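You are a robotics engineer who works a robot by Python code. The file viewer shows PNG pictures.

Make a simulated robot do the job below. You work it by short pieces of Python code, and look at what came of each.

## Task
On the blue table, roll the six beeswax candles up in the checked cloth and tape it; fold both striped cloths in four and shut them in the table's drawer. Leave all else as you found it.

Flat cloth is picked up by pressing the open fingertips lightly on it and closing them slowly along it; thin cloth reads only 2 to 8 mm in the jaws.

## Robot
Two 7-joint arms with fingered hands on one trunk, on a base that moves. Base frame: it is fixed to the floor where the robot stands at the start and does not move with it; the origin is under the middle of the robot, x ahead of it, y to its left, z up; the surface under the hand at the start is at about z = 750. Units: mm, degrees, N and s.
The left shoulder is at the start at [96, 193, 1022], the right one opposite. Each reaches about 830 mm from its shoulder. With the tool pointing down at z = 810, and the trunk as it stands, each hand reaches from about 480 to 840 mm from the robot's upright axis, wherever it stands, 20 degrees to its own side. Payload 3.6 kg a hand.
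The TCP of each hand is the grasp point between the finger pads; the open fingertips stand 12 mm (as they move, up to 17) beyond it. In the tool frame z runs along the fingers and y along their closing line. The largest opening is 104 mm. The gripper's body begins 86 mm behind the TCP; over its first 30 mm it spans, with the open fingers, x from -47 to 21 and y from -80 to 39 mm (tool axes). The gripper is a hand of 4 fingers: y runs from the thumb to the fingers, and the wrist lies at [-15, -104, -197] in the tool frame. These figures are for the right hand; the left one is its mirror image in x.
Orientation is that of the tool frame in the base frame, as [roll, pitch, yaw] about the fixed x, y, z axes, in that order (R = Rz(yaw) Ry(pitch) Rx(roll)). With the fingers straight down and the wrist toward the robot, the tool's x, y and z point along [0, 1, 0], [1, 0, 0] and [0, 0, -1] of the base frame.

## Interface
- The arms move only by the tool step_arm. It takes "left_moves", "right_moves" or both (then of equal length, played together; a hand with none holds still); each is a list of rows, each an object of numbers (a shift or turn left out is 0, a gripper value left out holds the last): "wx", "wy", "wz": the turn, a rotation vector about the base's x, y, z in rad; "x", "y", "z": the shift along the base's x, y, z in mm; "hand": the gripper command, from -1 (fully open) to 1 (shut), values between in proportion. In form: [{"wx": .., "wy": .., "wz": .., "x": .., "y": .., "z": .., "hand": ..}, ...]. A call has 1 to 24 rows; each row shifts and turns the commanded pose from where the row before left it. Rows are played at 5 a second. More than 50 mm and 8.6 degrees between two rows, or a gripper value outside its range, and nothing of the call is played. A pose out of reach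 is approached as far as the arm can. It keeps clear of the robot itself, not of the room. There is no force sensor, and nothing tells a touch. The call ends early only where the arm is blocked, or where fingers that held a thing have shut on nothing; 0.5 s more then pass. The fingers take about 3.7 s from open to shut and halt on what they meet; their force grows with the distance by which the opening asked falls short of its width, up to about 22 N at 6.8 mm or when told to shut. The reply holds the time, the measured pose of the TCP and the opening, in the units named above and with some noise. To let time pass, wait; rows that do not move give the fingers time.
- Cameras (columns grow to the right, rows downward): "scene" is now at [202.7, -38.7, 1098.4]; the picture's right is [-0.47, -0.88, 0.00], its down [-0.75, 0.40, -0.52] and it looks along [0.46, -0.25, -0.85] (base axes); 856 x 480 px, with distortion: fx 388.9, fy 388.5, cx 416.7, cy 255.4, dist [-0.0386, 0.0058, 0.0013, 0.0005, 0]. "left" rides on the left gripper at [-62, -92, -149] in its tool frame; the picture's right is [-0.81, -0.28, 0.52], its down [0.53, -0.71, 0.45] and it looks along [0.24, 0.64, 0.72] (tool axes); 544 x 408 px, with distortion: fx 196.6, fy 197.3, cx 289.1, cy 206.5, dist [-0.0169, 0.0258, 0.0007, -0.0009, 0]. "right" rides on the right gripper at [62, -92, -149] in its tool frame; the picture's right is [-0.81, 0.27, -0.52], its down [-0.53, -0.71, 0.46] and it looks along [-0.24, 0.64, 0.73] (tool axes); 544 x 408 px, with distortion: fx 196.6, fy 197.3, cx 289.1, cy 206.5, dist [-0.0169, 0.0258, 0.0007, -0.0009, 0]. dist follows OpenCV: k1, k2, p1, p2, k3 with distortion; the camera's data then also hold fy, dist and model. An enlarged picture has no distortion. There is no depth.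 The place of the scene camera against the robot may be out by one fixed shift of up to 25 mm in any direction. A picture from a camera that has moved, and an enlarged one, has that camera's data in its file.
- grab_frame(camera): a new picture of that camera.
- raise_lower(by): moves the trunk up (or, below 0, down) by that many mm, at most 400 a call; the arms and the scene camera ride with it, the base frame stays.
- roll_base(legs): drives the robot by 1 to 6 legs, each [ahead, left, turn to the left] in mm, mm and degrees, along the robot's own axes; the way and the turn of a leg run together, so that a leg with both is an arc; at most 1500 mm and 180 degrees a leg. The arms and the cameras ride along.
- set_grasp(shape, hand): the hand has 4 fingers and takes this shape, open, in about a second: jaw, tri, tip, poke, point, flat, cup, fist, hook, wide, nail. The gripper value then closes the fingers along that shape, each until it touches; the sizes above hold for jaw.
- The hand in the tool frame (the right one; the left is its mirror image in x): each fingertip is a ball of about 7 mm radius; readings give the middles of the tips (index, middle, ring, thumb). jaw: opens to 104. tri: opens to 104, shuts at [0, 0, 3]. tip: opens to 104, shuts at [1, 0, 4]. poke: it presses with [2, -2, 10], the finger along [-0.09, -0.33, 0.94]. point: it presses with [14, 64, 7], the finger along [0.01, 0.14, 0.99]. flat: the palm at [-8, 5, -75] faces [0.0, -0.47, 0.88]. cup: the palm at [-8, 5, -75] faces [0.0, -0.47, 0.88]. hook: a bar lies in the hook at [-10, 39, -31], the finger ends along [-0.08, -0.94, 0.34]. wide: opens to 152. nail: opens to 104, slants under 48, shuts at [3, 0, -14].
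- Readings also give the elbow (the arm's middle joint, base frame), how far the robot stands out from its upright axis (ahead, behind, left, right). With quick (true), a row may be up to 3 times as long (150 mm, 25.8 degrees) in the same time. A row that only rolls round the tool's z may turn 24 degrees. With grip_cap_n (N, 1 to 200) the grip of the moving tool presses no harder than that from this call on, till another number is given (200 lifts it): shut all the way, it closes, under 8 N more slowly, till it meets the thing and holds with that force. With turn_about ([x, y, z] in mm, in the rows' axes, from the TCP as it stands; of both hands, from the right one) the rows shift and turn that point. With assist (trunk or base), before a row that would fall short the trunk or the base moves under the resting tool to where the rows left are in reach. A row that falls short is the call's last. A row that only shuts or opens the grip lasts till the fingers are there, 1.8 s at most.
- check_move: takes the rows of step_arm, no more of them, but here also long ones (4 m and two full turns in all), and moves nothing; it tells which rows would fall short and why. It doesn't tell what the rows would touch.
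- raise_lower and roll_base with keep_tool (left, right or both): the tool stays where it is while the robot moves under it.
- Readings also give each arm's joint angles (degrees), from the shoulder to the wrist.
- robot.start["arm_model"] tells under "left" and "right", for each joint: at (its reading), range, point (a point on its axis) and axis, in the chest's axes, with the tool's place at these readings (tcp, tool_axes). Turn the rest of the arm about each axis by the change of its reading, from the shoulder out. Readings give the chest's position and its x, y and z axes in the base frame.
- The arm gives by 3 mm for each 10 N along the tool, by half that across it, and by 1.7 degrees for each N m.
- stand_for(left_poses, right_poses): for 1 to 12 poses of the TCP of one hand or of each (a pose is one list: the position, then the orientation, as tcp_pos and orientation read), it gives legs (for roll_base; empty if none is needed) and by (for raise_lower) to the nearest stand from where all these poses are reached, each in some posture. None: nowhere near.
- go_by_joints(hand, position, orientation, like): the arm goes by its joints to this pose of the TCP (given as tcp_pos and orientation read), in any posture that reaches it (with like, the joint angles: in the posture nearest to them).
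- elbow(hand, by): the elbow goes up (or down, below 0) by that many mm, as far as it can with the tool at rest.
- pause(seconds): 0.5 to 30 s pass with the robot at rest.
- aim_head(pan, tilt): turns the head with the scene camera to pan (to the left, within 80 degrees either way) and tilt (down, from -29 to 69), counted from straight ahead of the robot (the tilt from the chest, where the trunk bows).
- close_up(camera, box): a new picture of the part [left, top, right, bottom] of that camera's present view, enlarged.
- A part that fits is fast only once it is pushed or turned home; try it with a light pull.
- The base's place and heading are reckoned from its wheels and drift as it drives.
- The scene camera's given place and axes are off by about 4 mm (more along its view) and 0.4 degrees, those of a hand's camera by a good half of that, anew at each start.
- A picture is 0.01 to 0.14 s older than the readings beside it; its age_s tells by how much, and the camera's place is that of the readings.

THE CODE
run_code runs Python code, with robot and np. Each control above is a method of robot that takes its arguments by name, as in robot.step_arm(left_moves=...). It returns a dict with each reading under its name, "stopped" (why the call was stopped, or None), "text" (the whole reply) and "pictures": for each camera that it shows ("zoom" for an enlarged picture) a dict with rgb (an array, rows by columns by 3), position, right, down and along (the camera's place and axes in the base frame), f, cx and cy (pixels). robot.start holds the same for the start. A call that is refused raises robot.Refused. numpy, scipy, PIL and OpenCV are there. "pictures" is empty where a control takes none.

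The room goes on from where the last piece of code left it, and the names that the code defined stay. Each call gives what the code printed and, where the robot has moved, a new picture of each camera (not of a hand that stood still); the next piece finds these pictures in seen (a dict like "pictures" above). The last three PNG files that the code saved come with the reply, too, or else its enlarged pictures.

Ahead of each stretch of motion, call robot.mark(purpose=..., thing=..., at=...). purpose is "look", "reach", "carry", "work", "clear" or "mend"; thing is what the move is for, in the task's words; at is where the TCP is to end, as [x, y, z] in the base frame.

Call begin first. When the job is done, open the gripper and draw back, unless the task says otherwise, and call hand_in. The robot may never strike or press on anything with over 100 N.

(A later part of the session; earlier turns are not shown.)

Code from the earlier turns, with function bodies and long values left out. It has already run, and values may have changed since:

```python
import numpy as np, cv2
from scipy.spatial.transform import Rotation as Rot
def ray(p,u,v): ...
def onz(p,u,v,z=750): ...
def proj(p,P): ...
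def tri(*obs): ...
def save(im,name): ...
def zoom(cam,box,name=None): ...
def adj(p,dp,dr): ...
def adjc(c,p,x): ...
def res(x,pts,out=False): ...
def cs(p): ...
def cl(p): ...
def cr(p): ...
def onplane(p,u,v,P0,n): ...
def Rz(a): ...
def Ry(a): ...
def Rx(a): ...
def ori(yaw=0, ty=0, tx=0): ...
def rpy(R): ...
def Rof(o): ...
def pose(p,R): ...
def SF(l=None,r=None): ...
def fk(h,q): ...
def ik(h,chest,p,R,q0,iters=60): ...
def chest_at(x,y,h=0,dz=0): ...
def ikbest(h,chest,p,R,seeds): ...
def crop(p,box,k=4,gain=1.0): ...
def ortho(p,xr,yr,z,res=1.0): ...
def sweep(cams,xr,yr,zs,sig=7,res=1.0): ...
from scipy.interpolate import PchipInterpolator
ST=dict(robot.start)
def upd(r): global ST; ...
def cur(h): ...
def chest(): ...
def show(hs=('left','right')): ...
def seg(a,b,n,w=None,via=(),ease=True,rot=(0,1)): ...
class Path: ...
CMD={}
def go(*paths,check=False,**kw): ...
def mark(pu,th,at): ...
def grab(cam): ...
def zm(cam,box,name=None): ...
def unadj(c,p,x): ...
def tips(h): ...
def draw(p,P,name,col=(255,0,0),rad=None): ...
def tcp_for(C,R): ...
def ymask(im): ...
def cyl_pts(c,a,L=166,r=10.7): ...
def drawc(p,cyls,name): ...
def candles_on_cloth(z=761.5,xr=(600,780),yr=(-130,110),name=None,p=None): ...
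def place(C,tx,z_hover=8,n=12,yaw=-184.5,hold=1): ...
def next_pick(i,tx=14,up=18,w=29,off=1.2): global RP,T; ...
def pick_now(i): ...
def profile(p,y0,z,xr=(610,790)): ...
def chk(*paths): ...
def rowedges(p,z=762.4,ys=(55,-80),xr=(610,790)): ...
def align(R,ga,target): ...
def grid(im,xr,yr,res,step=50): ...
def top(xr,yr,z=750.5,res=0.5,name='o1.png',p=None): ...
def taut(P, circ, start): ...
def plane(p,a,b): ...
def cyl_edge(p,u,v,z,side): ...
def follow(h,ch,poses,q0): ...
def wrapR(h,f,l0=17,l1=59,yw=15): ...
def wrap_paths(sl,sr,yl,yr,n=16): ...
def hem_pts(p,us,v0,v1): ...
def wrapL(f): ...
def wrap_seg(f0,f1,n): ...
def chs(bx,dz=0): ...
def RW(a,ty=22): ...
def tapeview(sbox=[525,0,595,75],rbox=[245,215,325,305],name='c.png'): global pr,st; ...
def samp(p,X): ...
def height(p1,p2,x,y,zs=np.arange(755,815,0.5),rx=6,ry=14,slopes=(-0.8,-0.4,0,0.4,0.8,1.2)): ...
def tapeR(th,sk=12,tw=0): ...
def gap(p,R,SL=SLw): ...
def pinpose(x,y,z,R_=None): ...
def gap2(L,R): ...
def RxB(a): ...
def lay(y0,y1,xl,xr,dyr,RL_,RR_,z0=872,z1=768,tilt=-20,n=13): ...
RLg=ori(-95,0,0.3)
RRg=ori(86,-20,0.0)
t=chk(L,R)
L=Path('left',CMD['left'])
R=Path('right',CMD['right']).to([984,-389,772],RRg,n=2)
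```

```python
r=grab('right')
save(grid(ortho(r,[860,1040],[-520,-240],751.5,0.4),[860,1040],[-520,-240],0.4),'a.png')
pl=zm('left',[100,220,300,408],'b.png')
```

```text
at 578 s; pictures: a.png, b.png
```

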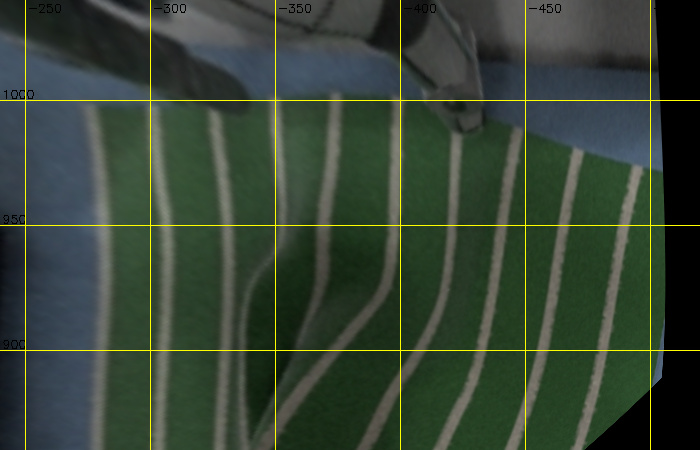

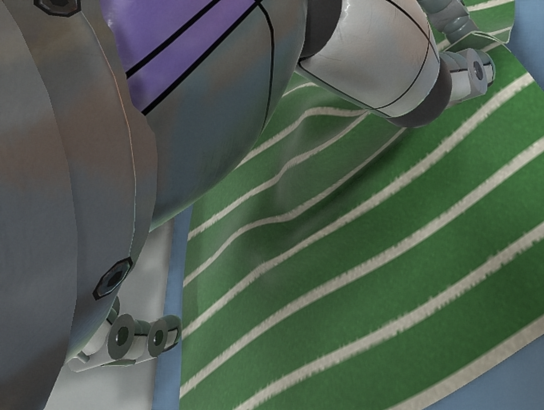

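```python
RRg=ori(86,-12,0.0)
R=Path('right',CMD['right']).to([966,-395,769],RRg,n=3,w=82).hold(1,82).to([966,-395,759.2],RRg,n=2).hold(1)
for w in (78,74,70,66,62,58,54,50,46): R.hold(1,w)
t=chk(R)
if 'every row' in t: go(R,grip_cap_n=9)
show(); print(tips('right')[[0,3]])
pr=zm('right',[130,100,380,380],'b.png'); pl=zm('left',[80,220,300,408],'a.png')
```

```text
every row is in reach
right fingertips at the last pose, as now bent (base frame): [[969.0, -354.0, 755.0], [964.0, -399.0, 807.0], [978.0, -403.0, 819.0], [963.0, -437.0, 756.0]]
t 583.3 stopped None base [272.1, -272.7, 0.1] chest [348.5, -273.5, 1034.5]
  left [777.3, -367.1, 783.9] [-179.6, 0.1, -5.2] w 10.1 q [121.1, 18.6, -89.5, 86.7, 103.8, -56.4, -33.1] el [669.0, -9.0, 992.0]
  right [966.1, -394.6, 761.6] [-180.0, 11.9, 175.9] w 31.6 q [117.4, 25.8, -82.7, 47.6, 113.5, -63.0, -77.1] el [655.0, -576.0, 978.0]
[[ 967.1 -374.7  759.4]
 [ 965.2 -413.6  759.1]]
at 583 s; pictures: scene, right, b.png, a.png
```

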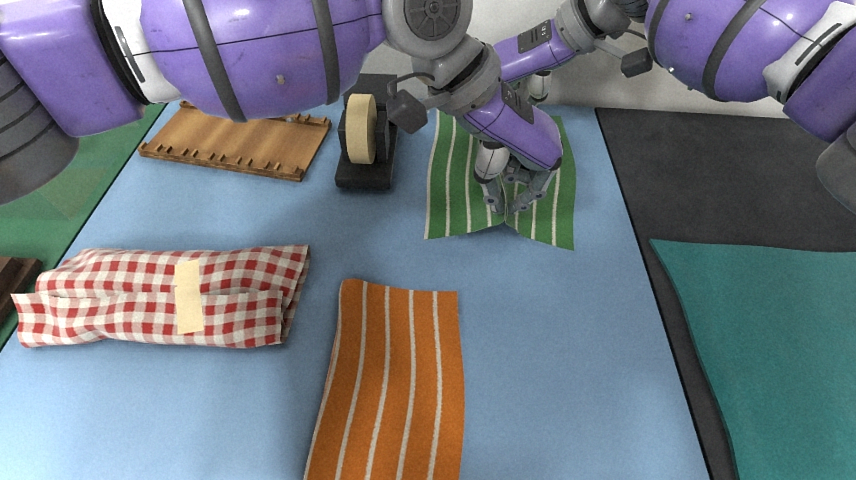

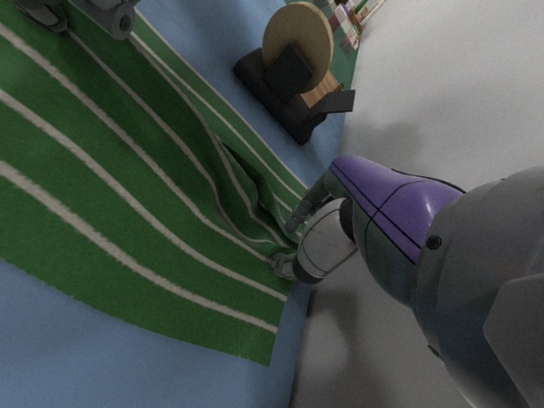

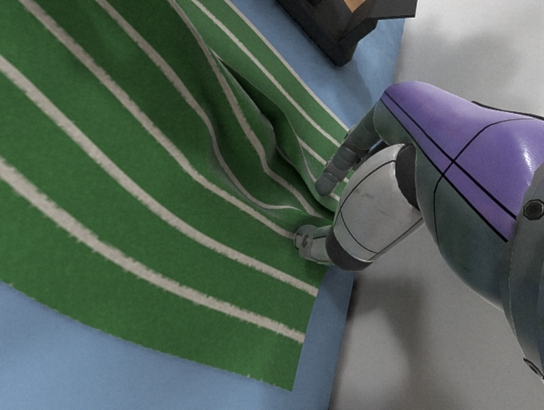

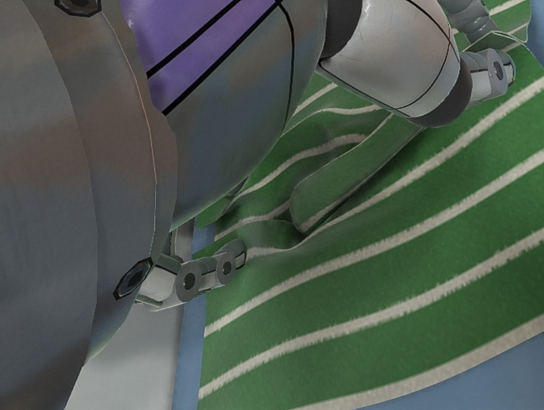

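```python
R=Path('right',CMD['right'])
for w in (48,54,60,60,60,60): R.hold(1,w)
L=Path('left',CMD['left']).to([777,-367,825],n=6)
ok=go(L,R,grip_cap_n=9); show(); print(tips('right')[[0,3]])
pr=zm('right',[130,100,380,380],'b.png'); pl=zm('left',[80,220,300,408],'a.png')
```

```text
t 585.1 stopped None base [272.1, -272.7, 0.1] chest [348.7, -273.5, 1034.5]
  left [776.6, -367.1, 825.5] [-179.7, 0.1, -5.3] w 9.8 q [124.4, 18.8, -86.6, 87.5, 105.6, -60.2, -31.0] el [670.0, -8.0, 1011.0]
  right [966.6, -394.6, 761.9] [-180.0, 12.0, 175.9] w 47.6 q [117.4, 25.7, -82.6, 47.6, 113.5, -63.0, -77.1] el [655.0, -576.0, 978.0]
[[ 968.4 -368.   758.8]
 [ 965.5 -422.5  760.1]]
at 585 s; pictures: scene, right, left, b.png, a.png
```

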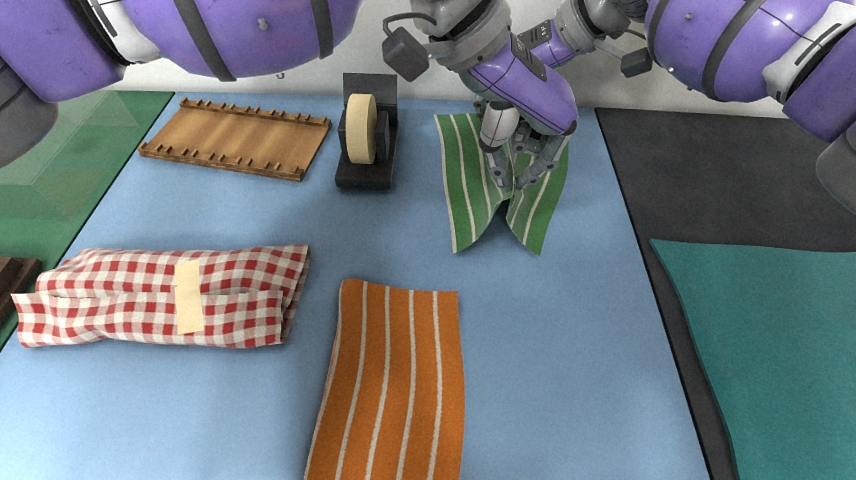

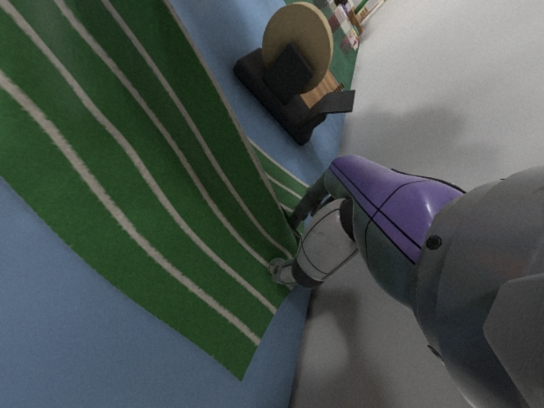

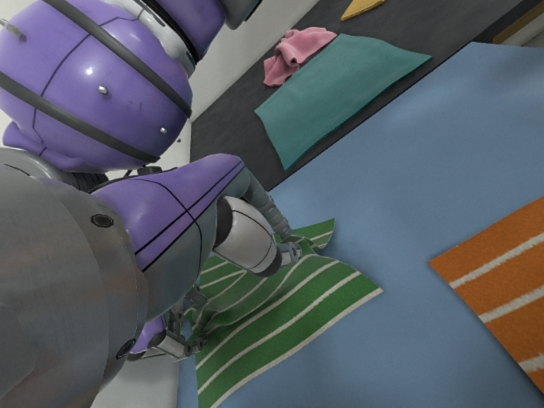

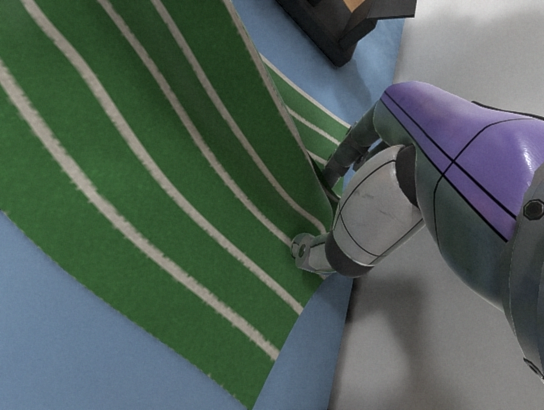

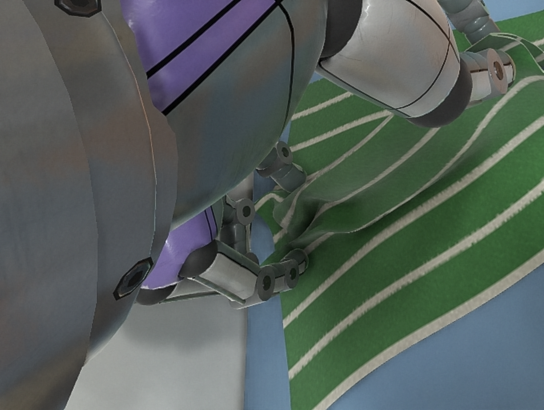

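```python
R=Path('right',CMD['right'])
for w in (50,44,38,32,26,20,14,9,4,0): R.add(R.a[0]+[0,0,0.2],None,w)
R.hold(2,0)
ok=go(R,grip_cap_n=9); show(); print(tips('right')[[0,3]],ST['right_fingertips'])
pr=zm('right',[130,100,380,380],'b.png'); pl=zm('left',[110,240,260,390],'a.png')
```

```text
t 589.1 stopped None base [272.1, -272.7, 0.1] chest [348.8, -273.5, 1034.4]
  left [777.4, -366.8, 825.2] [-179.6, 0.1, -5.2] w 9.8 q [124.3, 18.7, -86.5, 87.3, 105.7, -60.3, -31.2] el [670.0, -8.0, 1011.0]
  right [966.2, -394.7, 761.6] [-180.0, 11.9, 175.9] w 9.0 q [117.4, 25.8, -82.6, 47.7, 113.4, -63.0, -77.0] el [655.0, -576.0, 978.0]
[[ 966.  -386.5  758.5]
 [ 966.4 -402.5  759.7]] [[1.4, 8.2, 2.9], [-8.4, -2.6, -58.0], [-24.8, -3.7, -65.5], [-0.4, -7.8, 2.0]]
at 589 s; pictures: scene, right, b.png, a.png
```

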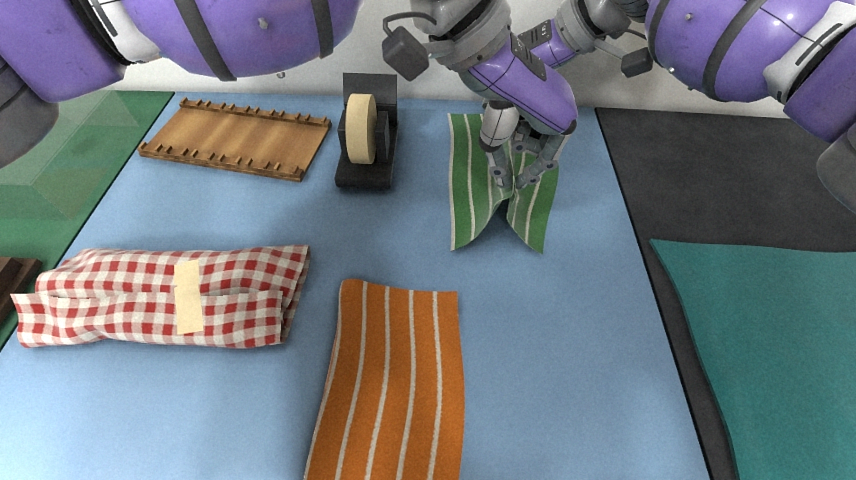

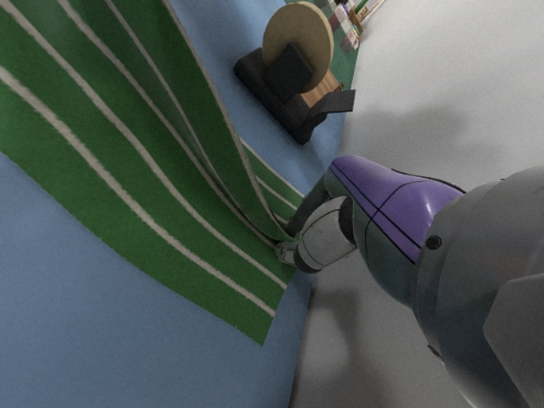

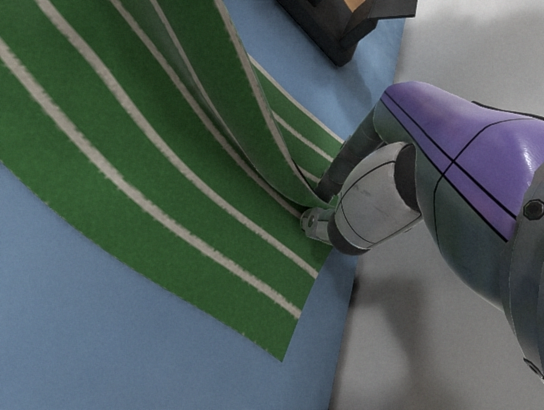

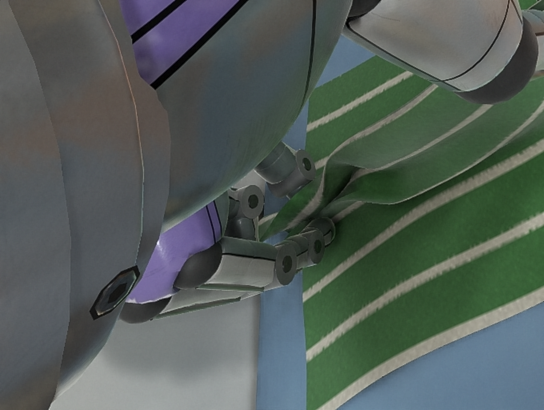

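```python
mark('work','green striped cloth',[452,-375,768])
RLg2=ori(-93,0,0.3); RRg2=ori(87,-8,0)
L=Path('left',CMD['left']).to([740,-400,878],RLg2,n=8,via=[[762,-375,858]])
R=Path('right',CMD['right']).to([937,-412,872],RRg2,n=8,via=[[958,-397,832]])
print([round(float(np.linalg.norm(a[0]-b[0]))) for a,b in zip(L.pts,R.pts)])
t=chk(L,R)
if 'every row' in t: ok=go(L,R)
show()
pl=zm('left',[60,150,440,408],'b.png'); pr=zm('right',[0,60,380,380],'c.png')
```

```text
[201, 201, 201, 201, 200, 199, 198, 197]
every row is in reach
left fingertips at the last pose, as now bent (base frame): [[737.0, -406.0, 876.0], [748.0, -398.0, 936.0], [765.0, -397.0, 944.0], [739.0, -393.0, 877.0]]
right fingertips at the last pose, as now bent (base frame): [[937.0, -404.0, 869.0], [936.0, -415.0, 931.0], [952.0, -417.0, 940.0], [937.0, -420.0, 870.0]]
t 591.2 stopped None base [272.1, -272.7, 0.1] chest [349.1, -273.7, 1034.2]
  left [740.2, -399.9, 877.9] [-179.5, 0.0, -3.1] w 9.8 q [131.1, 15.8, -85.7, 93.4, 104.9, -60.0, -17.6] el [672.0, -24.0, 1048.0]
  right [937.0, -412.4, 872.0] [180.0, 8.0, 176.8] w 3.9 q [128.1, 31.6, -82.0, 55.8, 116.2, -74.7, -67.7] el [646.0, -605.0, 1033.0]
at 592 s; pictures: scene, right, left, b.png, c.png
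```

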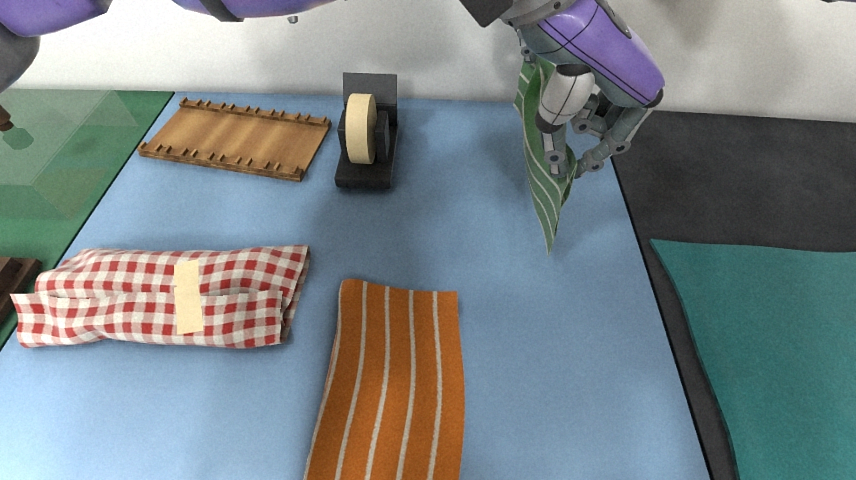

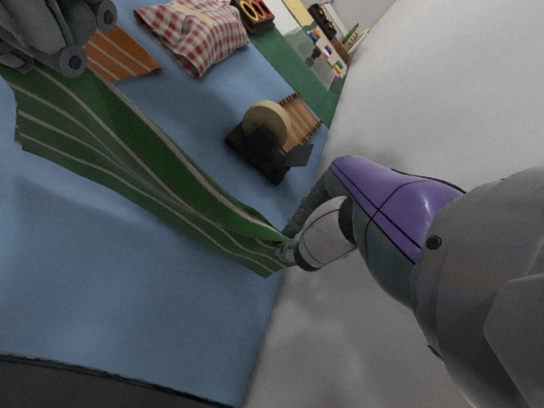

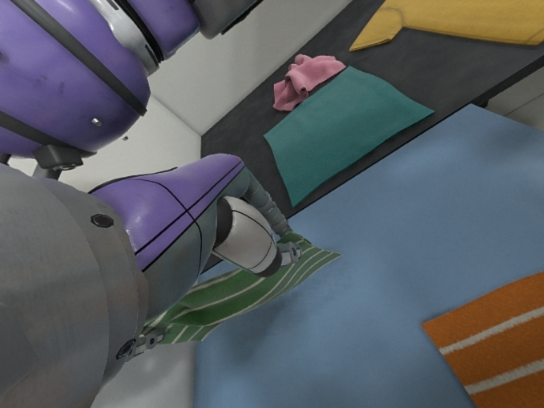

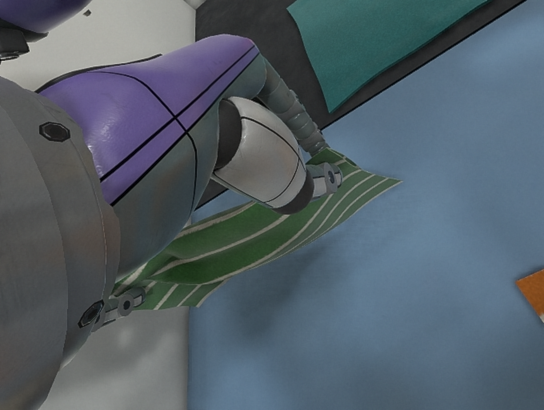

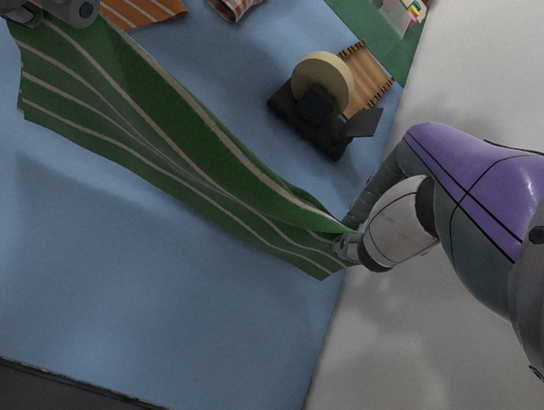

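```python
print(ST['right_fingertips'])
pr=zm('right',[235,205,325,295],'c.png'); pl=zm('left',[115,290,225,380],'b.png'); ps=zm('scene',[490,0,620,150],'a.png')
s=grab('scene'); l=grab('left'); r=grab('right')
print('near bottom',tri((s,549,253),(l,341,255)),'far bottom',tri((l,198,341),(r,265,278)))
```

```text
[[2.0, 8.3, 3.8], [-9.3, -3.2, -55.6], [-25.2, -5.3, -62.9], [-0.4, -7.8, 2.0]]
near bottom (array([ 719.7, -408.6,  774.1]), [0.2, 0.2]) far bottom (array([ 981. , -412.1,  775.5]), [3.7, 3.7])
at 592 s; pictures: c.png, b.png, a.png
```

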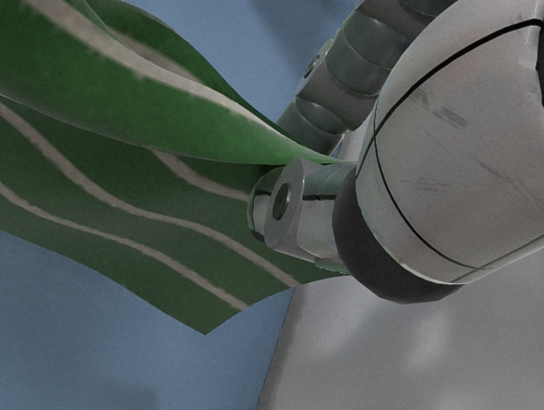

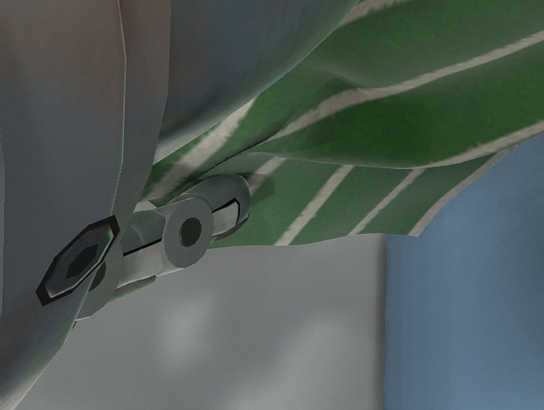

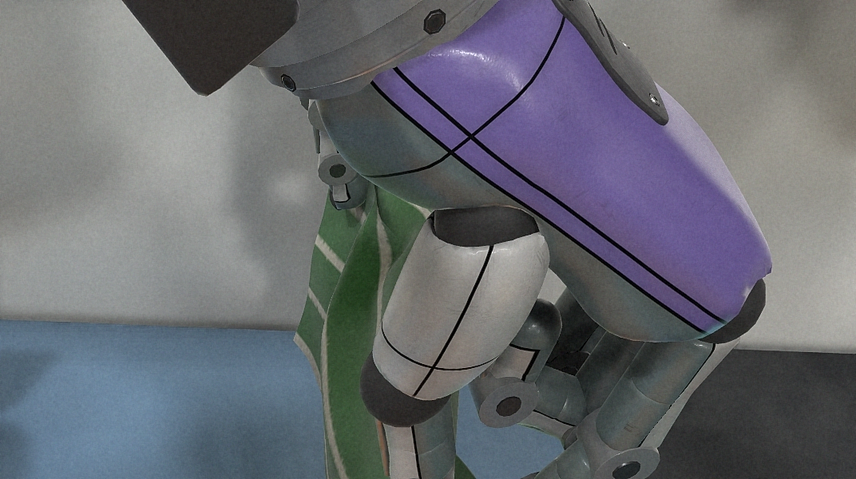

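```python
upd(robot.roll_base(legs=[[-205,0,0]])); show()
CMD['left']=cur('left'); CMD['right']=cur('right')
dl=CMD['right'][0]-CMD['left'][0]; print(dl)
L=Path('left',CMD['left']).to([443,-490,863],RLg2,n=7)
R=Path('right',CMD['right']).to([443+dl[0]+1,-502,857],RRg2,n=7)
t=chk(L,R)
if 'every row' in t: ok=go(L,R)
show()
```

```text
t 593.7 stopped None base [55.3, -275.5, -0.6] chest [137.6, -273.0, 1034.3]
  left [528.0, -402.4, 878.3] [-179.6, 0.0, -3.6] w 9.8 q [131.1, 15.9, -85.7, 93.3, 105.0, -60.0, -17.7] el [463.0, -26.0, 1048.0]
  right [724.3, -416.5, 872.5] [-180.0, 8.0, 176.4] w 3.5 q [128.0, 31.5, -82.0, 55.7, 116.2, -74.8, -67.7] el [432.0, -607.0, 1033.0]
[196.3 -14.1  -5.8]
every row is in reach
left fingertips at the last pose, as now bent (base frame): [[441.0, -497.0, 861.0], [452.0, -489.0, 921.0], [469.0, -488.0, 929.0], [443.0, -483.0, 862.0]]
right fingertips at the last pose, as now bent (base frame): [[640.0, -494.0, 852.0], [642.0, -505.0, 913.0], [657.0, -509.0, 922.0], [641.0, -510.0, 855.0]]
t 596.7 stopped None base [54.8, -275.5, -0.6] chest [137.5, -273.0, 1034.6]
  left [442.8, -490.3, 862.9] [-179.5, 0.0, -3.1] w 9.8 q [134.0, 2.5, -90.2, 98.2, 94.8, -52.6, 3.9] el [466.0, -99.0, 1062.0]
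  right [641.2, -501.9, 856.6] [-180.0, 7.7, 176.8] w 3.5 q [124.9, 54.6, -81.3, 81.4, 117.4, -73.2, -65.9] el [354.0, -705.0, 1020.0]
at 597 s; pictures: scene, right, left
```

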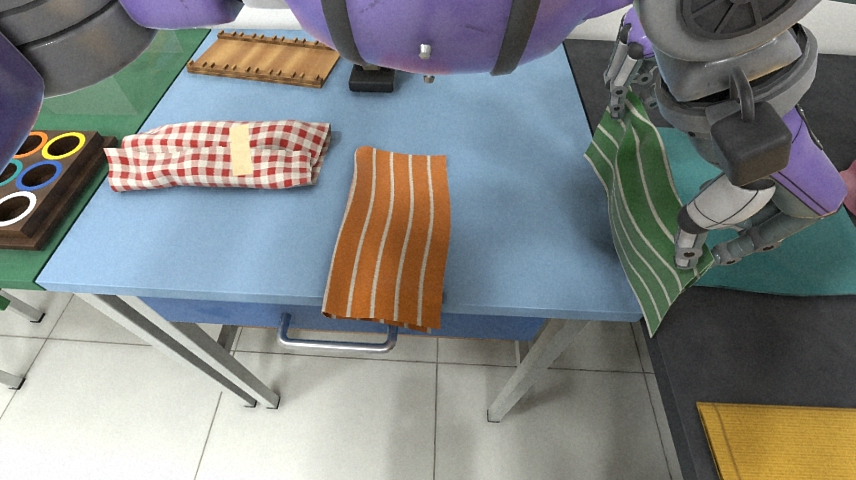

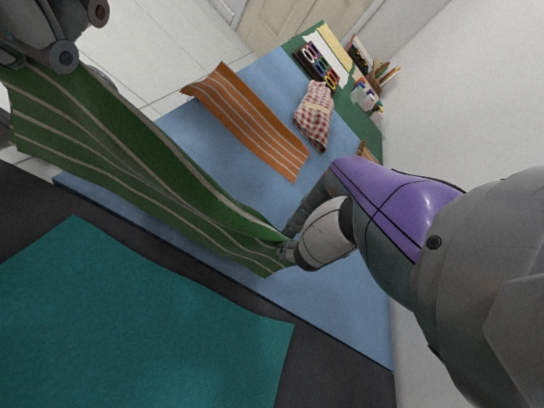

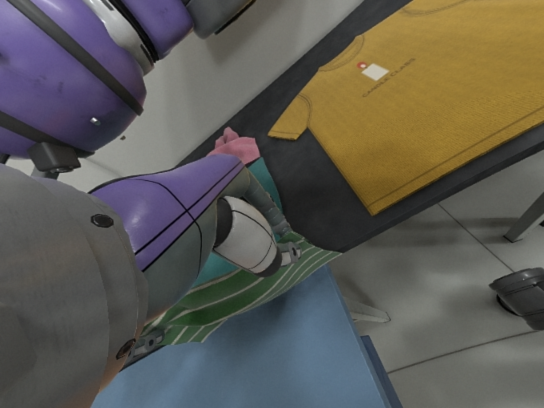

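```python
s=grab('scene'); l=grab('left')
E=[onz(s,u,v,750) for u,v in [(37,283),(300,297),(480,306),(640,314)]]; print(E)
print('orange',[onz(s,u,v,753) for u,v in [(322,315),(440,326),(447,156),(357,148)]])
print('near bottom',tri((s,651,337),(l,343,254)))
xe=lambda y: np.interp(y,[E[3][1],E[0][1]],[E[3][0],E[0][0]])
y1=-364; xl=xe(y1)-6; print(xl)
L=Path('left',CMD['left']); R=Path('right',CMD['right']); sl=CMD['left'][0]; sr=CMD['right'][0]
fz=PchipInterpolator([0,0.17,0.47,0.77,1],[0,0.11,0.47,0.81,1]); n=13
for i in range(1,n+1):
    u=i/n; f=0.6*u+0.4*(3*u*u-2*u**3); Q=RxB(-20*np.clip((f-0.4)/0.6,0,1)); g=float(fz(f))
    L.add([sl[0]+(xl-sl[0])*f,sl[1]+(y1-sl[1])*f,sl[2]+(768-sl[2])*g],Q@RLg2)
    R.add([sr[0]+(xl+198-sr[0])*f,sr[1]+(y1-17-sr[1])*f,sr[2]+(768-sr[2])*g],Q@RRg2)
t=chk(L,R)
if 'every row' in t and 440<xl<465: ok=go(L,R)
show()
ps=zm('scene',[420,130,660,360],'a.png'); pr=zm('right',[0,40,380,380],'c.png')
```

```text
[array([486. , 149.4, 750. ]), array([ 468.3, -148.2,  750. ]), array([ 457.2, -336.6,  750. ]), array([ 446.9, -502.3,  750. ])]
orange [array([ 446.1, -174.9,  753. ]), array([ 433.7, -294. ,  753. ]), array([ 681.9, -313.5,  753. ]), array([ 698.6, -189.9,  753. ])]
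near bottom (array([ 418.9, -499.7,  757.5]), [0.8, 0.8])
449.16625020157295
every row is in reach
left fingertips at the last pose, as now bent (base frame): [[447.0, -371.0, 768.0], [458.0, -343.0, 822.0], [475.0, -339.0, 829.0], [449.0, -358.0, 764.0]]
right fingertips at the last pose, as now bent (base frame): [[647.0, -375.0, 761.0], [649.0, -364.0, 822.0], [663.0, -365.0, 832.0], [648.0, -389.0, 769.0]]
t 600.5 stopped None base [54.8, -275.5, -0.6] chest [137.4, -273.1, 1035.1]
  left [448.9, -363.5, 768.0] [160.5, -1.1, -2.9] w 9.8 q [113.8, 37.0, -96.0, 119.9, 87.0, -27.7, -16.8] el [416.0, 82.0, 960.0]
  right [647.9, -381.2, 768.1] [-159.9, 8.5, 179.9] w 3.5 q [125.1, 33.4, -93.8, 84.8, 93.6, -67.0, -41.3] el [427.0, -616.0, 1013.0]
at 601 s; pictures: scene, right, left, a.png, c.png
```

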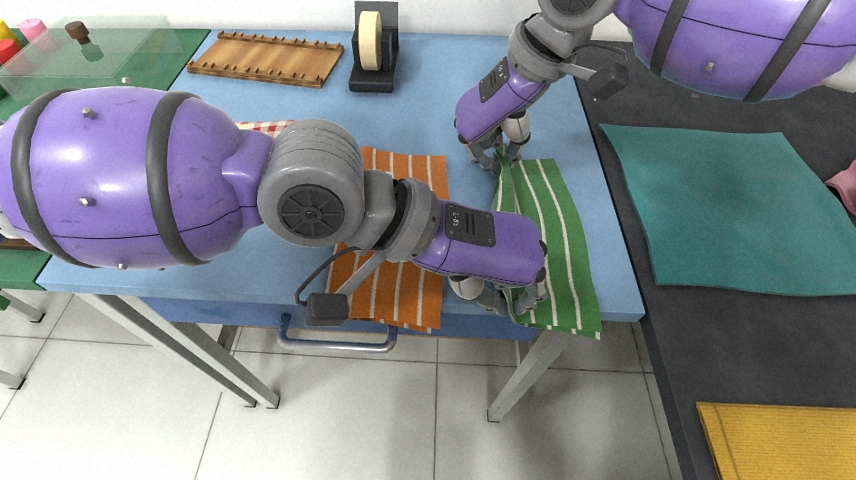

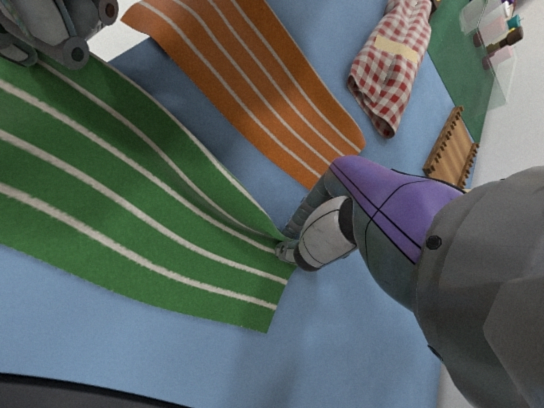

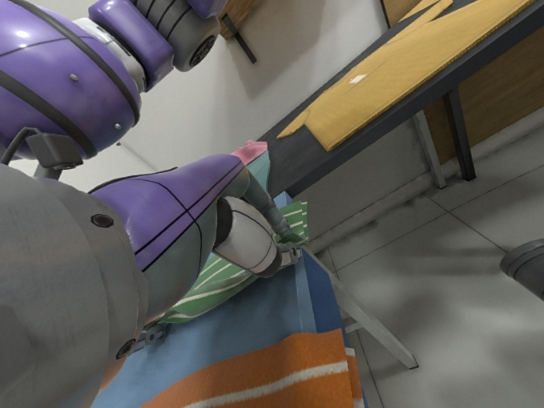

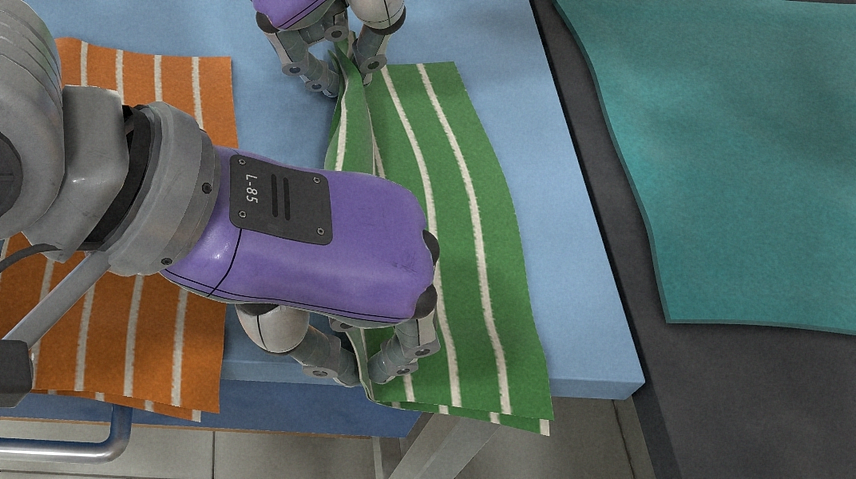

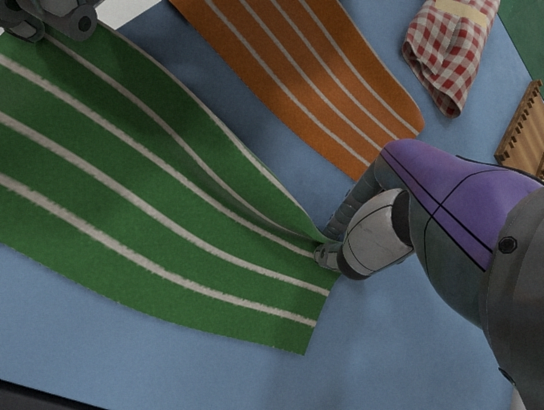

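```python
mark('clear','green striped cloth',[449,-333,815])
L=Path('left',CMD['left']); R=Path('right',CMD['right'])
for d,w in (([0,0.5,1],12),([0,1,1.5],18),([0,2,2],24),([0,3,2],30),([0,6,2],34),([0,7,3],34),([0,7,5],34),([0,5,12],34),([0,0,20],34)):
    L.add(L.a[0]+d,None,w); R.add(R.a[0]+np.array(d)*[1,1.15,1],None,w)
t=chk(L,R)
if 'every row' in t: ok=go(L,R)
show()
ps=zm('scene',[420,130,660,360],'a.png'); pr=zm('right',[0,40,380,380],'c.png')
```

```text
every row is in reach
left fingertips at the last pose, as now bent (base frame): [[447.0, -339.0, 817.0], [458.0, -311.0, 870.0], [475.0, -308.0, 877.0], [449.0, -326.0, 813.0]]
right fingertips at the last pose, as now bent (base frame): [[647.0, -338.0, 810.0], [649.0, -328.0, 871.0], [663.0, -329.0, 881.0], [648.0, -353.0, 817.0]]
t 602.8 stopped None base [54.8, -275.5, -0.6] chest [137.6, -273.0, 1033.9]
  left [449.7, -331.9, 816.0] [160.6, -1.1, -2.8] w 32.8 q [118.9, 43.7, -92.1, 124.7, 97.1, -32.2, -20.8] el [400.0, 112.0, 987.0]
  right [648.1, -344.2, 816.9] [-159.9, 8.5, 179.9] w 32.8 q [130.1, 28.5, -92.1, 83.4, 96.2, -71.2, -37.4] el [439.0, -591.0, 1037.0]
at 603 s; pictures: scene, right, left, a.png, c.png
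```

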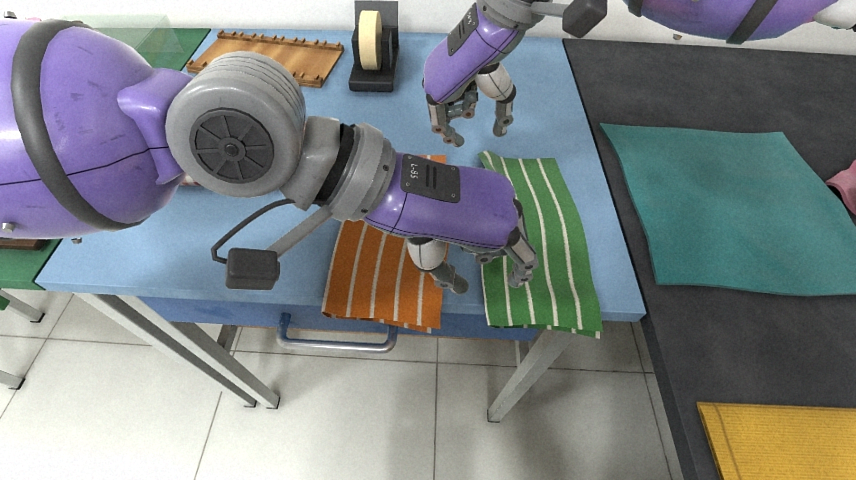

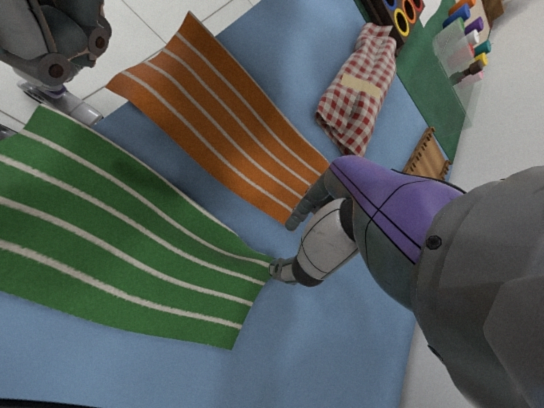

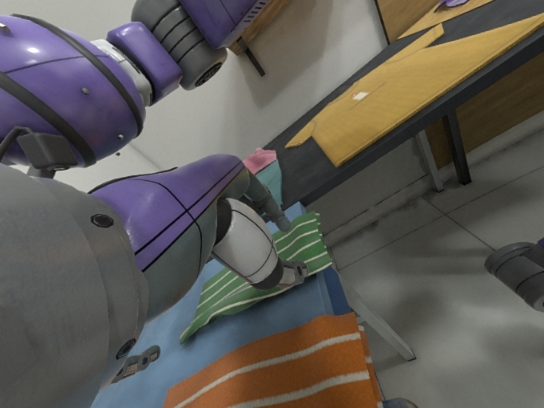

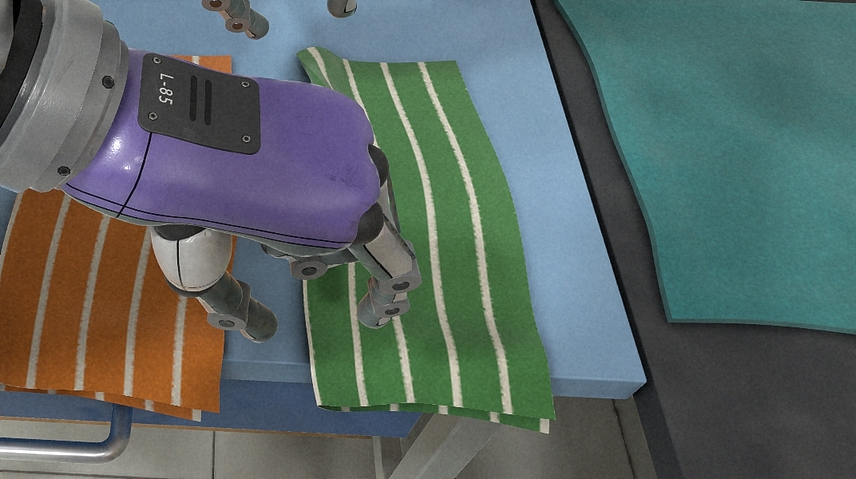

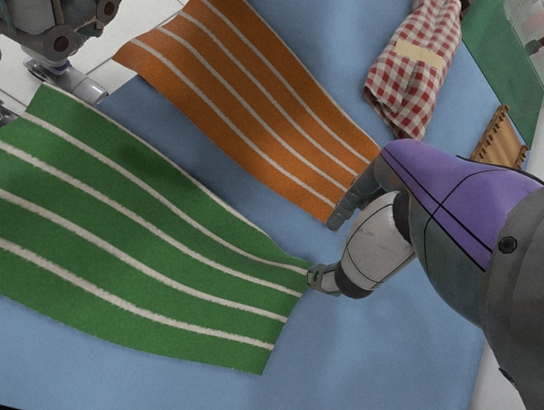

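```python
mark('reach','table drawer',[445,-160,640])
upd(robot.roll_base(legs=[[-255,68,0.6]]))
upd(robot.set_grasp(shape='hook',hand='left')); show()
CMD['left']=cur('left'); CMD['right']=cur('right')
print(ST['left_fingertips'],ST['stands out'])
```

```text
t 606.5 stopped None base [-192.5, -196.3, 0.0] chest [-113.6, -198.1, 1034.0]
  left [198.2, -255.9, 816.1] [160.6, -1.1, -2.6] w 40.2 q [118.8, 43.6, -92.1, 124.7, 97.0, -32.1, -20.7] el [148.0, 188.0, 987.0]
  right [397.2, -267.3, 816.8] [-159.9, 8.5, -179.8] w 32.8 q [130.1, 28.5, -92.1, 83.4, 96.2, -71.2, -37.4] el [189.0, -515.0, 1037.0]
[[-8.1, 34.8, -15.5], [10.2, 41.4, -7.4], [28.0, 33.5, -14.4], [-49.3, 49.0, -42.8]] [630.0, 290.0, 450.0, 380.0]
at 607 s; pictures: scene, right, left
```

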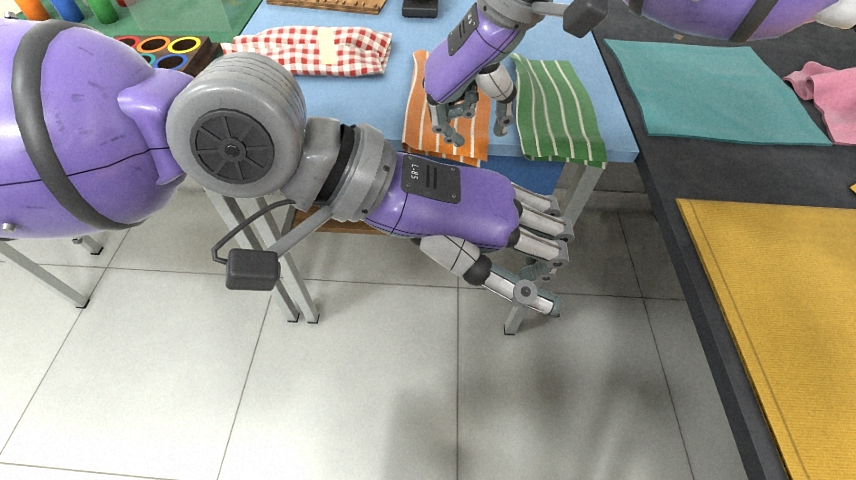

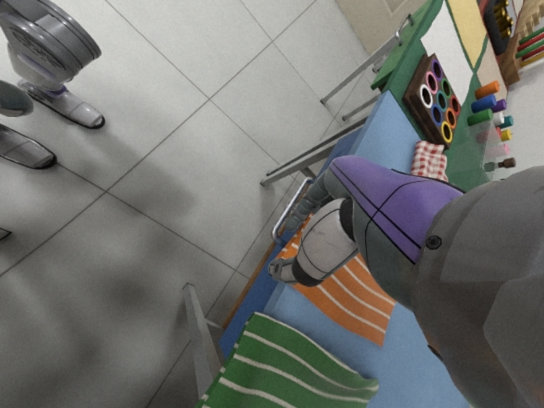

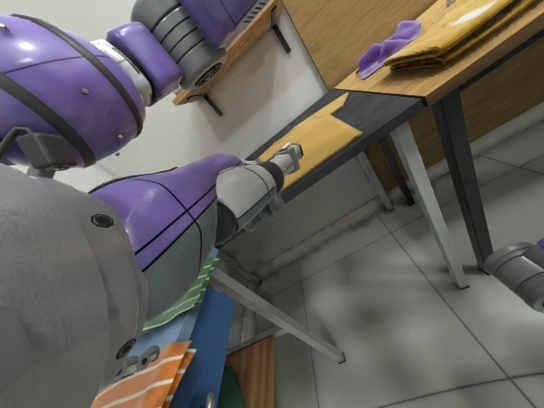

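```python
def RyB(a): return Rot.from_euler('y',a,degrees=True).as_matrix()
RH=Rz(-3.4)@RyB(-62)@ori(0)
RPL=Rz(-3.4)@RyB(-48)@ori(0,-22,0); RPR=Rz(-3.4)@RyB(-48)@ori(0,22,0)
L=Path('left',CMD['left']).to([375,-153,668],RH,n=17,via=[[270,-190,770]])
R=Path('right',CMD['right']).to([365,-345,815],RPR,n=17,via=[[385,-320,830]],w=34)
print(gap2(L,R))
t=chk(L,R)
if 'every row' in t and gap2(L,R)>15: go(L,R)
show(); print(tips('left'))
```

```text
77.3
every row is in reach
left fingertips at the last pose, as now bent (base frame): [[378.0, -161.0, 706.0], [388.0, -144.0, 708.0], [381.0, -125.0, 705.0], [358.0, -201.0, 732.0]]
right fingertips at the last pose, as now bent (base frame): [[383.0, -345.0, 830.0], [331.0, -369.0, 838.0], [326.0, -387.0, 838.0], [350.0, -343.0, 794.0]]
t 612.2 stopped None base [-192.5, -196.3, 0.0] chest [-113.5, -198.1, 1033.8]
  left [375.2, -152.8, 667.8] [117.9, 0.0, 86.6] w 39.8 q [87.2, 27.5, -110.8, 94.8, 124.3, 89.1, -59.5] el [120.0, 113.0, 830.0]
  right [365.1, -345.1, 815.2] [129.8, -14.4, 103.5] w 32.8 q [55.5, 58.8, -44.8, 129.9, -29.4, -42.0, 97.0] el [-22.0, -647.0, 859.0]
[[ 375.8 -160.4  705. ]
 [ 384.7 -142.1  706. ]
 [ 377.6 -124.9  703.2]
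 [ 358.7 -201.7  730.4]]
at 612 s; pictures: scene, right, left
```

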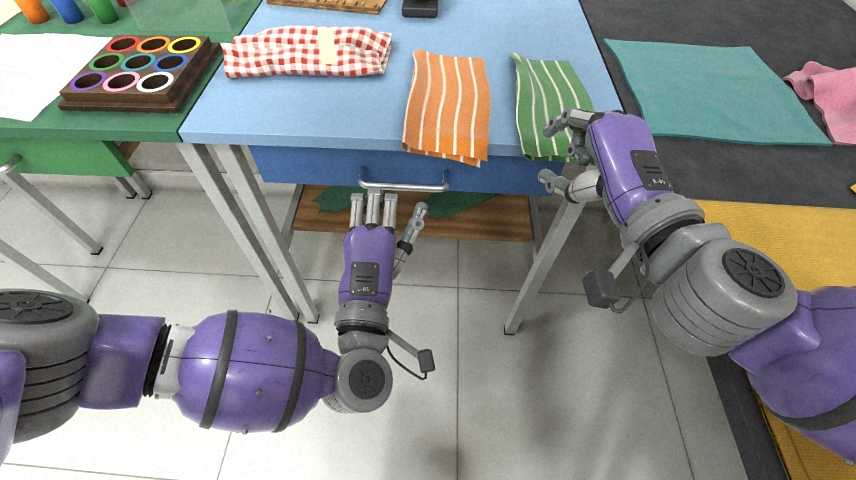

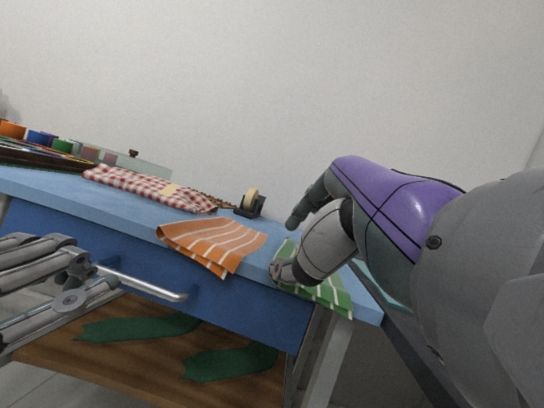

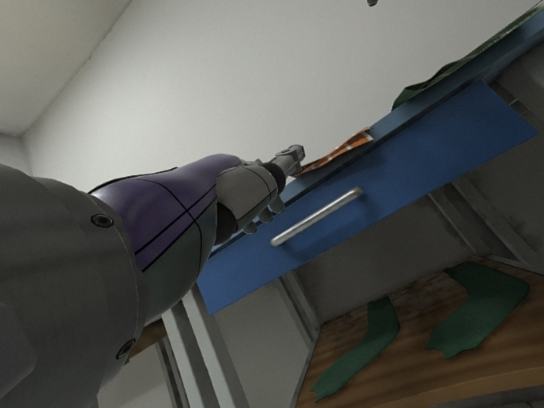

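```python
ps=zm('scene',[335,135,515,215],'a.png'); pl=zm('left',[240,130,400,270],'b.png'); pr=zm('right',[60,200,260,330],'c.png')
```

```text
at 612 s; pictures: a.png, b.png, c.png
```

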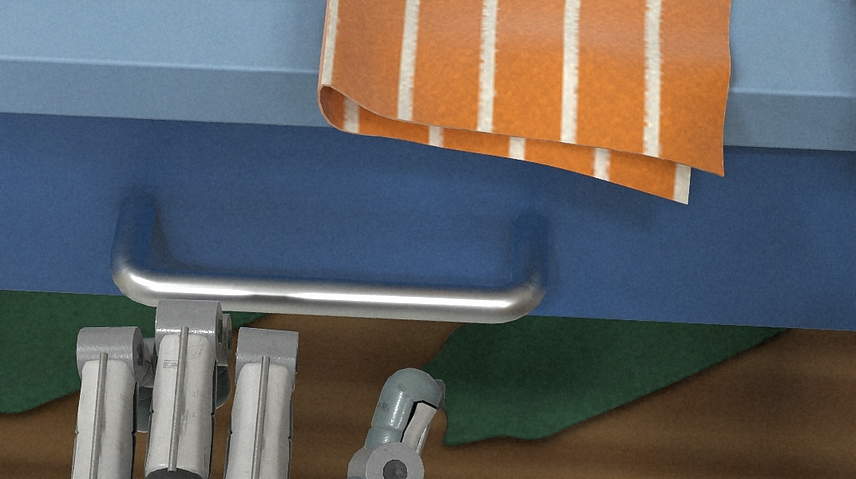

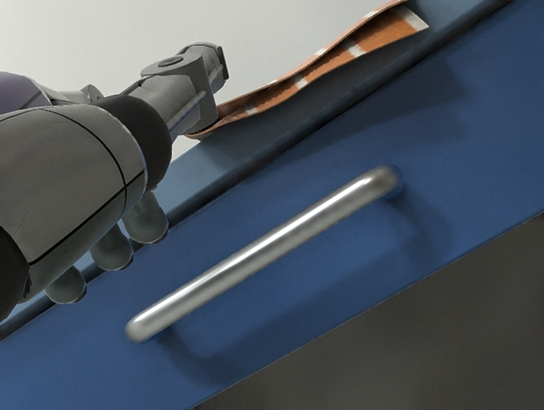

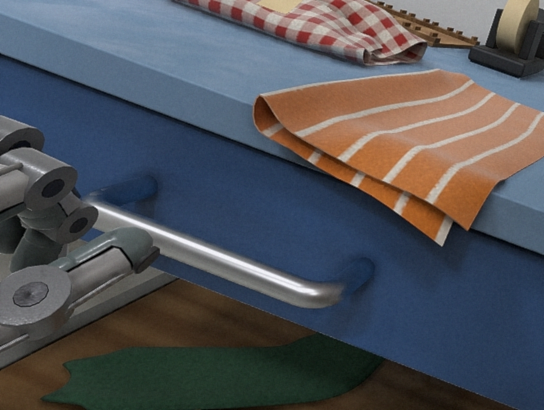

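```python
def plane_of(p,a,b):
    o,d1=ray(p,*a); _,d2=ray(p,*b); n=np.cross(d1,d2); return o,n/np.linalg.norm(n)
def line_from(planes,ys):
    out=[]
    for y in ys:
        A=np.array([[n[0],n[2]] for o,n in planes]); b=np.array([n@o-n[1]*y for o,n in planes]); xz,res,_,_=np.linalg.lstsq(A,b,rcond=None); out.append(np.array([xz[0],y,xz[1]]).round(1))
    return out
bar=[plane_of(ps,(170,290),(480,305)),plane_of(pl,(160,317),(355,195)),plane_of(pr,(110,218),(290,289))]
print('bar',line_from(bar,[-120,-150,-220]))
print('roots',tri((ps,135,205),(pr,143,187)),tri((ps,530,228),(pr,358,272)))
print('ends',tri((ps,122,275),(pl,136,330)),tri((ps,530,296),(pl,383,178),(pr,330,293)))
te=[plane_of(ps,(10,58),(300,72)),plane_of(pr,(5,22),(245,107))]; print('top edge',line_from(te,[-100,-200,-300,-400]))
tb=[plane_of(ps,(10,113),(300,126)),plane_of(pr,(5,55),(245,144))]; print('lower edge',line_from(tb,[-100,-200]))
print('orange top corner',tri((ps,722,176),(pr,470,231)),'bottom corner',tri((ps,687,204),(pr,442,246),(pl,429,27)),'spine',tri((ps,319,100),(pr,254,108),(pl,185,135)))
```

```text
bar [array([ 443.8, -120. ,  684.4]), array([ 441.6, -150. ,  684.5]), array([ 436.5, -220. ,  684.6])]
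roots (array([ 482.3, -110.8,  683.1]), [0.0, 0.0]) (array([ 471.5, -241.7,  682.9]), [0.4, 0.4])
ends (array([ 448.8, -111. ,  685.2]), [1.7, 1.7]) (array([ 441.4, -239.9,  684.9]), [1.6, 1.8, 1.7])
top edge [array([ 476.6, -100. ,  746.5]), array([ 467.2, -200. ,  748.5]), array([ 457.8, -300. ,  750.6]), array([ 448.4, -400. ,  752.6])]
lower edge [array([ 469.3, -100. ,  731.7]), array([ 463.6, -200. ,  731.1])]
orange top corner (array([ 439.5, -294.8,  736.4]), [1.3, 1.3]) bottom corner (array([ 437.8, -285. ,  726.5]), [0.8, 0.9, 0.3]) spine (array([ 452.3, -175.2,  753.5]), [1.0, 2.8, 2.9])
at 612 s; pictures: none, as the robot has not moved
```

```python
RH=Rz(-4)@RyB(-64)@ori(0)
L=Path('left',CMD['left']).to([432,-159,663],RH,n=4)
for q in ([442,-159,661.5],[447,-159,659],[450.5,-159,655],[452.5,-159,649],[452.5,-159,642],[450,-159,637]): L.add(q,RH)
L.hold(1)
t=chk(L)
if 'every row' in t: ok=go(L)
show(['left']); print(tips('left'),ST['left_fingertips'])
ps=zm('scene',[335,135,515,245],'a.png'); pl=zm('left',[220,130,380,270],'b.png'); pr=zm('right',[40,200,240,330],'c.png')
```

```text
every row is in reach
left fingertips at the last pose, as now bent (base frame): [[449.0, -167.0, 674.0], [458.0, -150.0, 675.0], [452.0, -131.0, 672.0], [430.0, -208.0, 699.0]]
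t 614.7 stopped None base [-192.5, -196.3, 0.0] chest [-113.4, -198.1, 1034.2]
  left [452.2, -158.6, 637.4] [116.4, -0.1, 86.2] w 40.2 q [87.0, 18.7, -108.1, 70.3, 123.8, 78.1, -47.6] el [132.0, 67.0, 820.0]
[[ 452.2 -166.5  674.6]
 [ 460.7 -148.   675.9]
 [ 453.9 -130.7  672.8]
 [ 433.7 -207.4  699.6]] [[-7.8, 33.5, -16.1], [11.2, 37.9, -10.1], [28.0, 31.6, -15.9], [-49.8, 49.0, -41.3]]
at 615 s; pictures: scene, left, a.png, b.png, c.png
```

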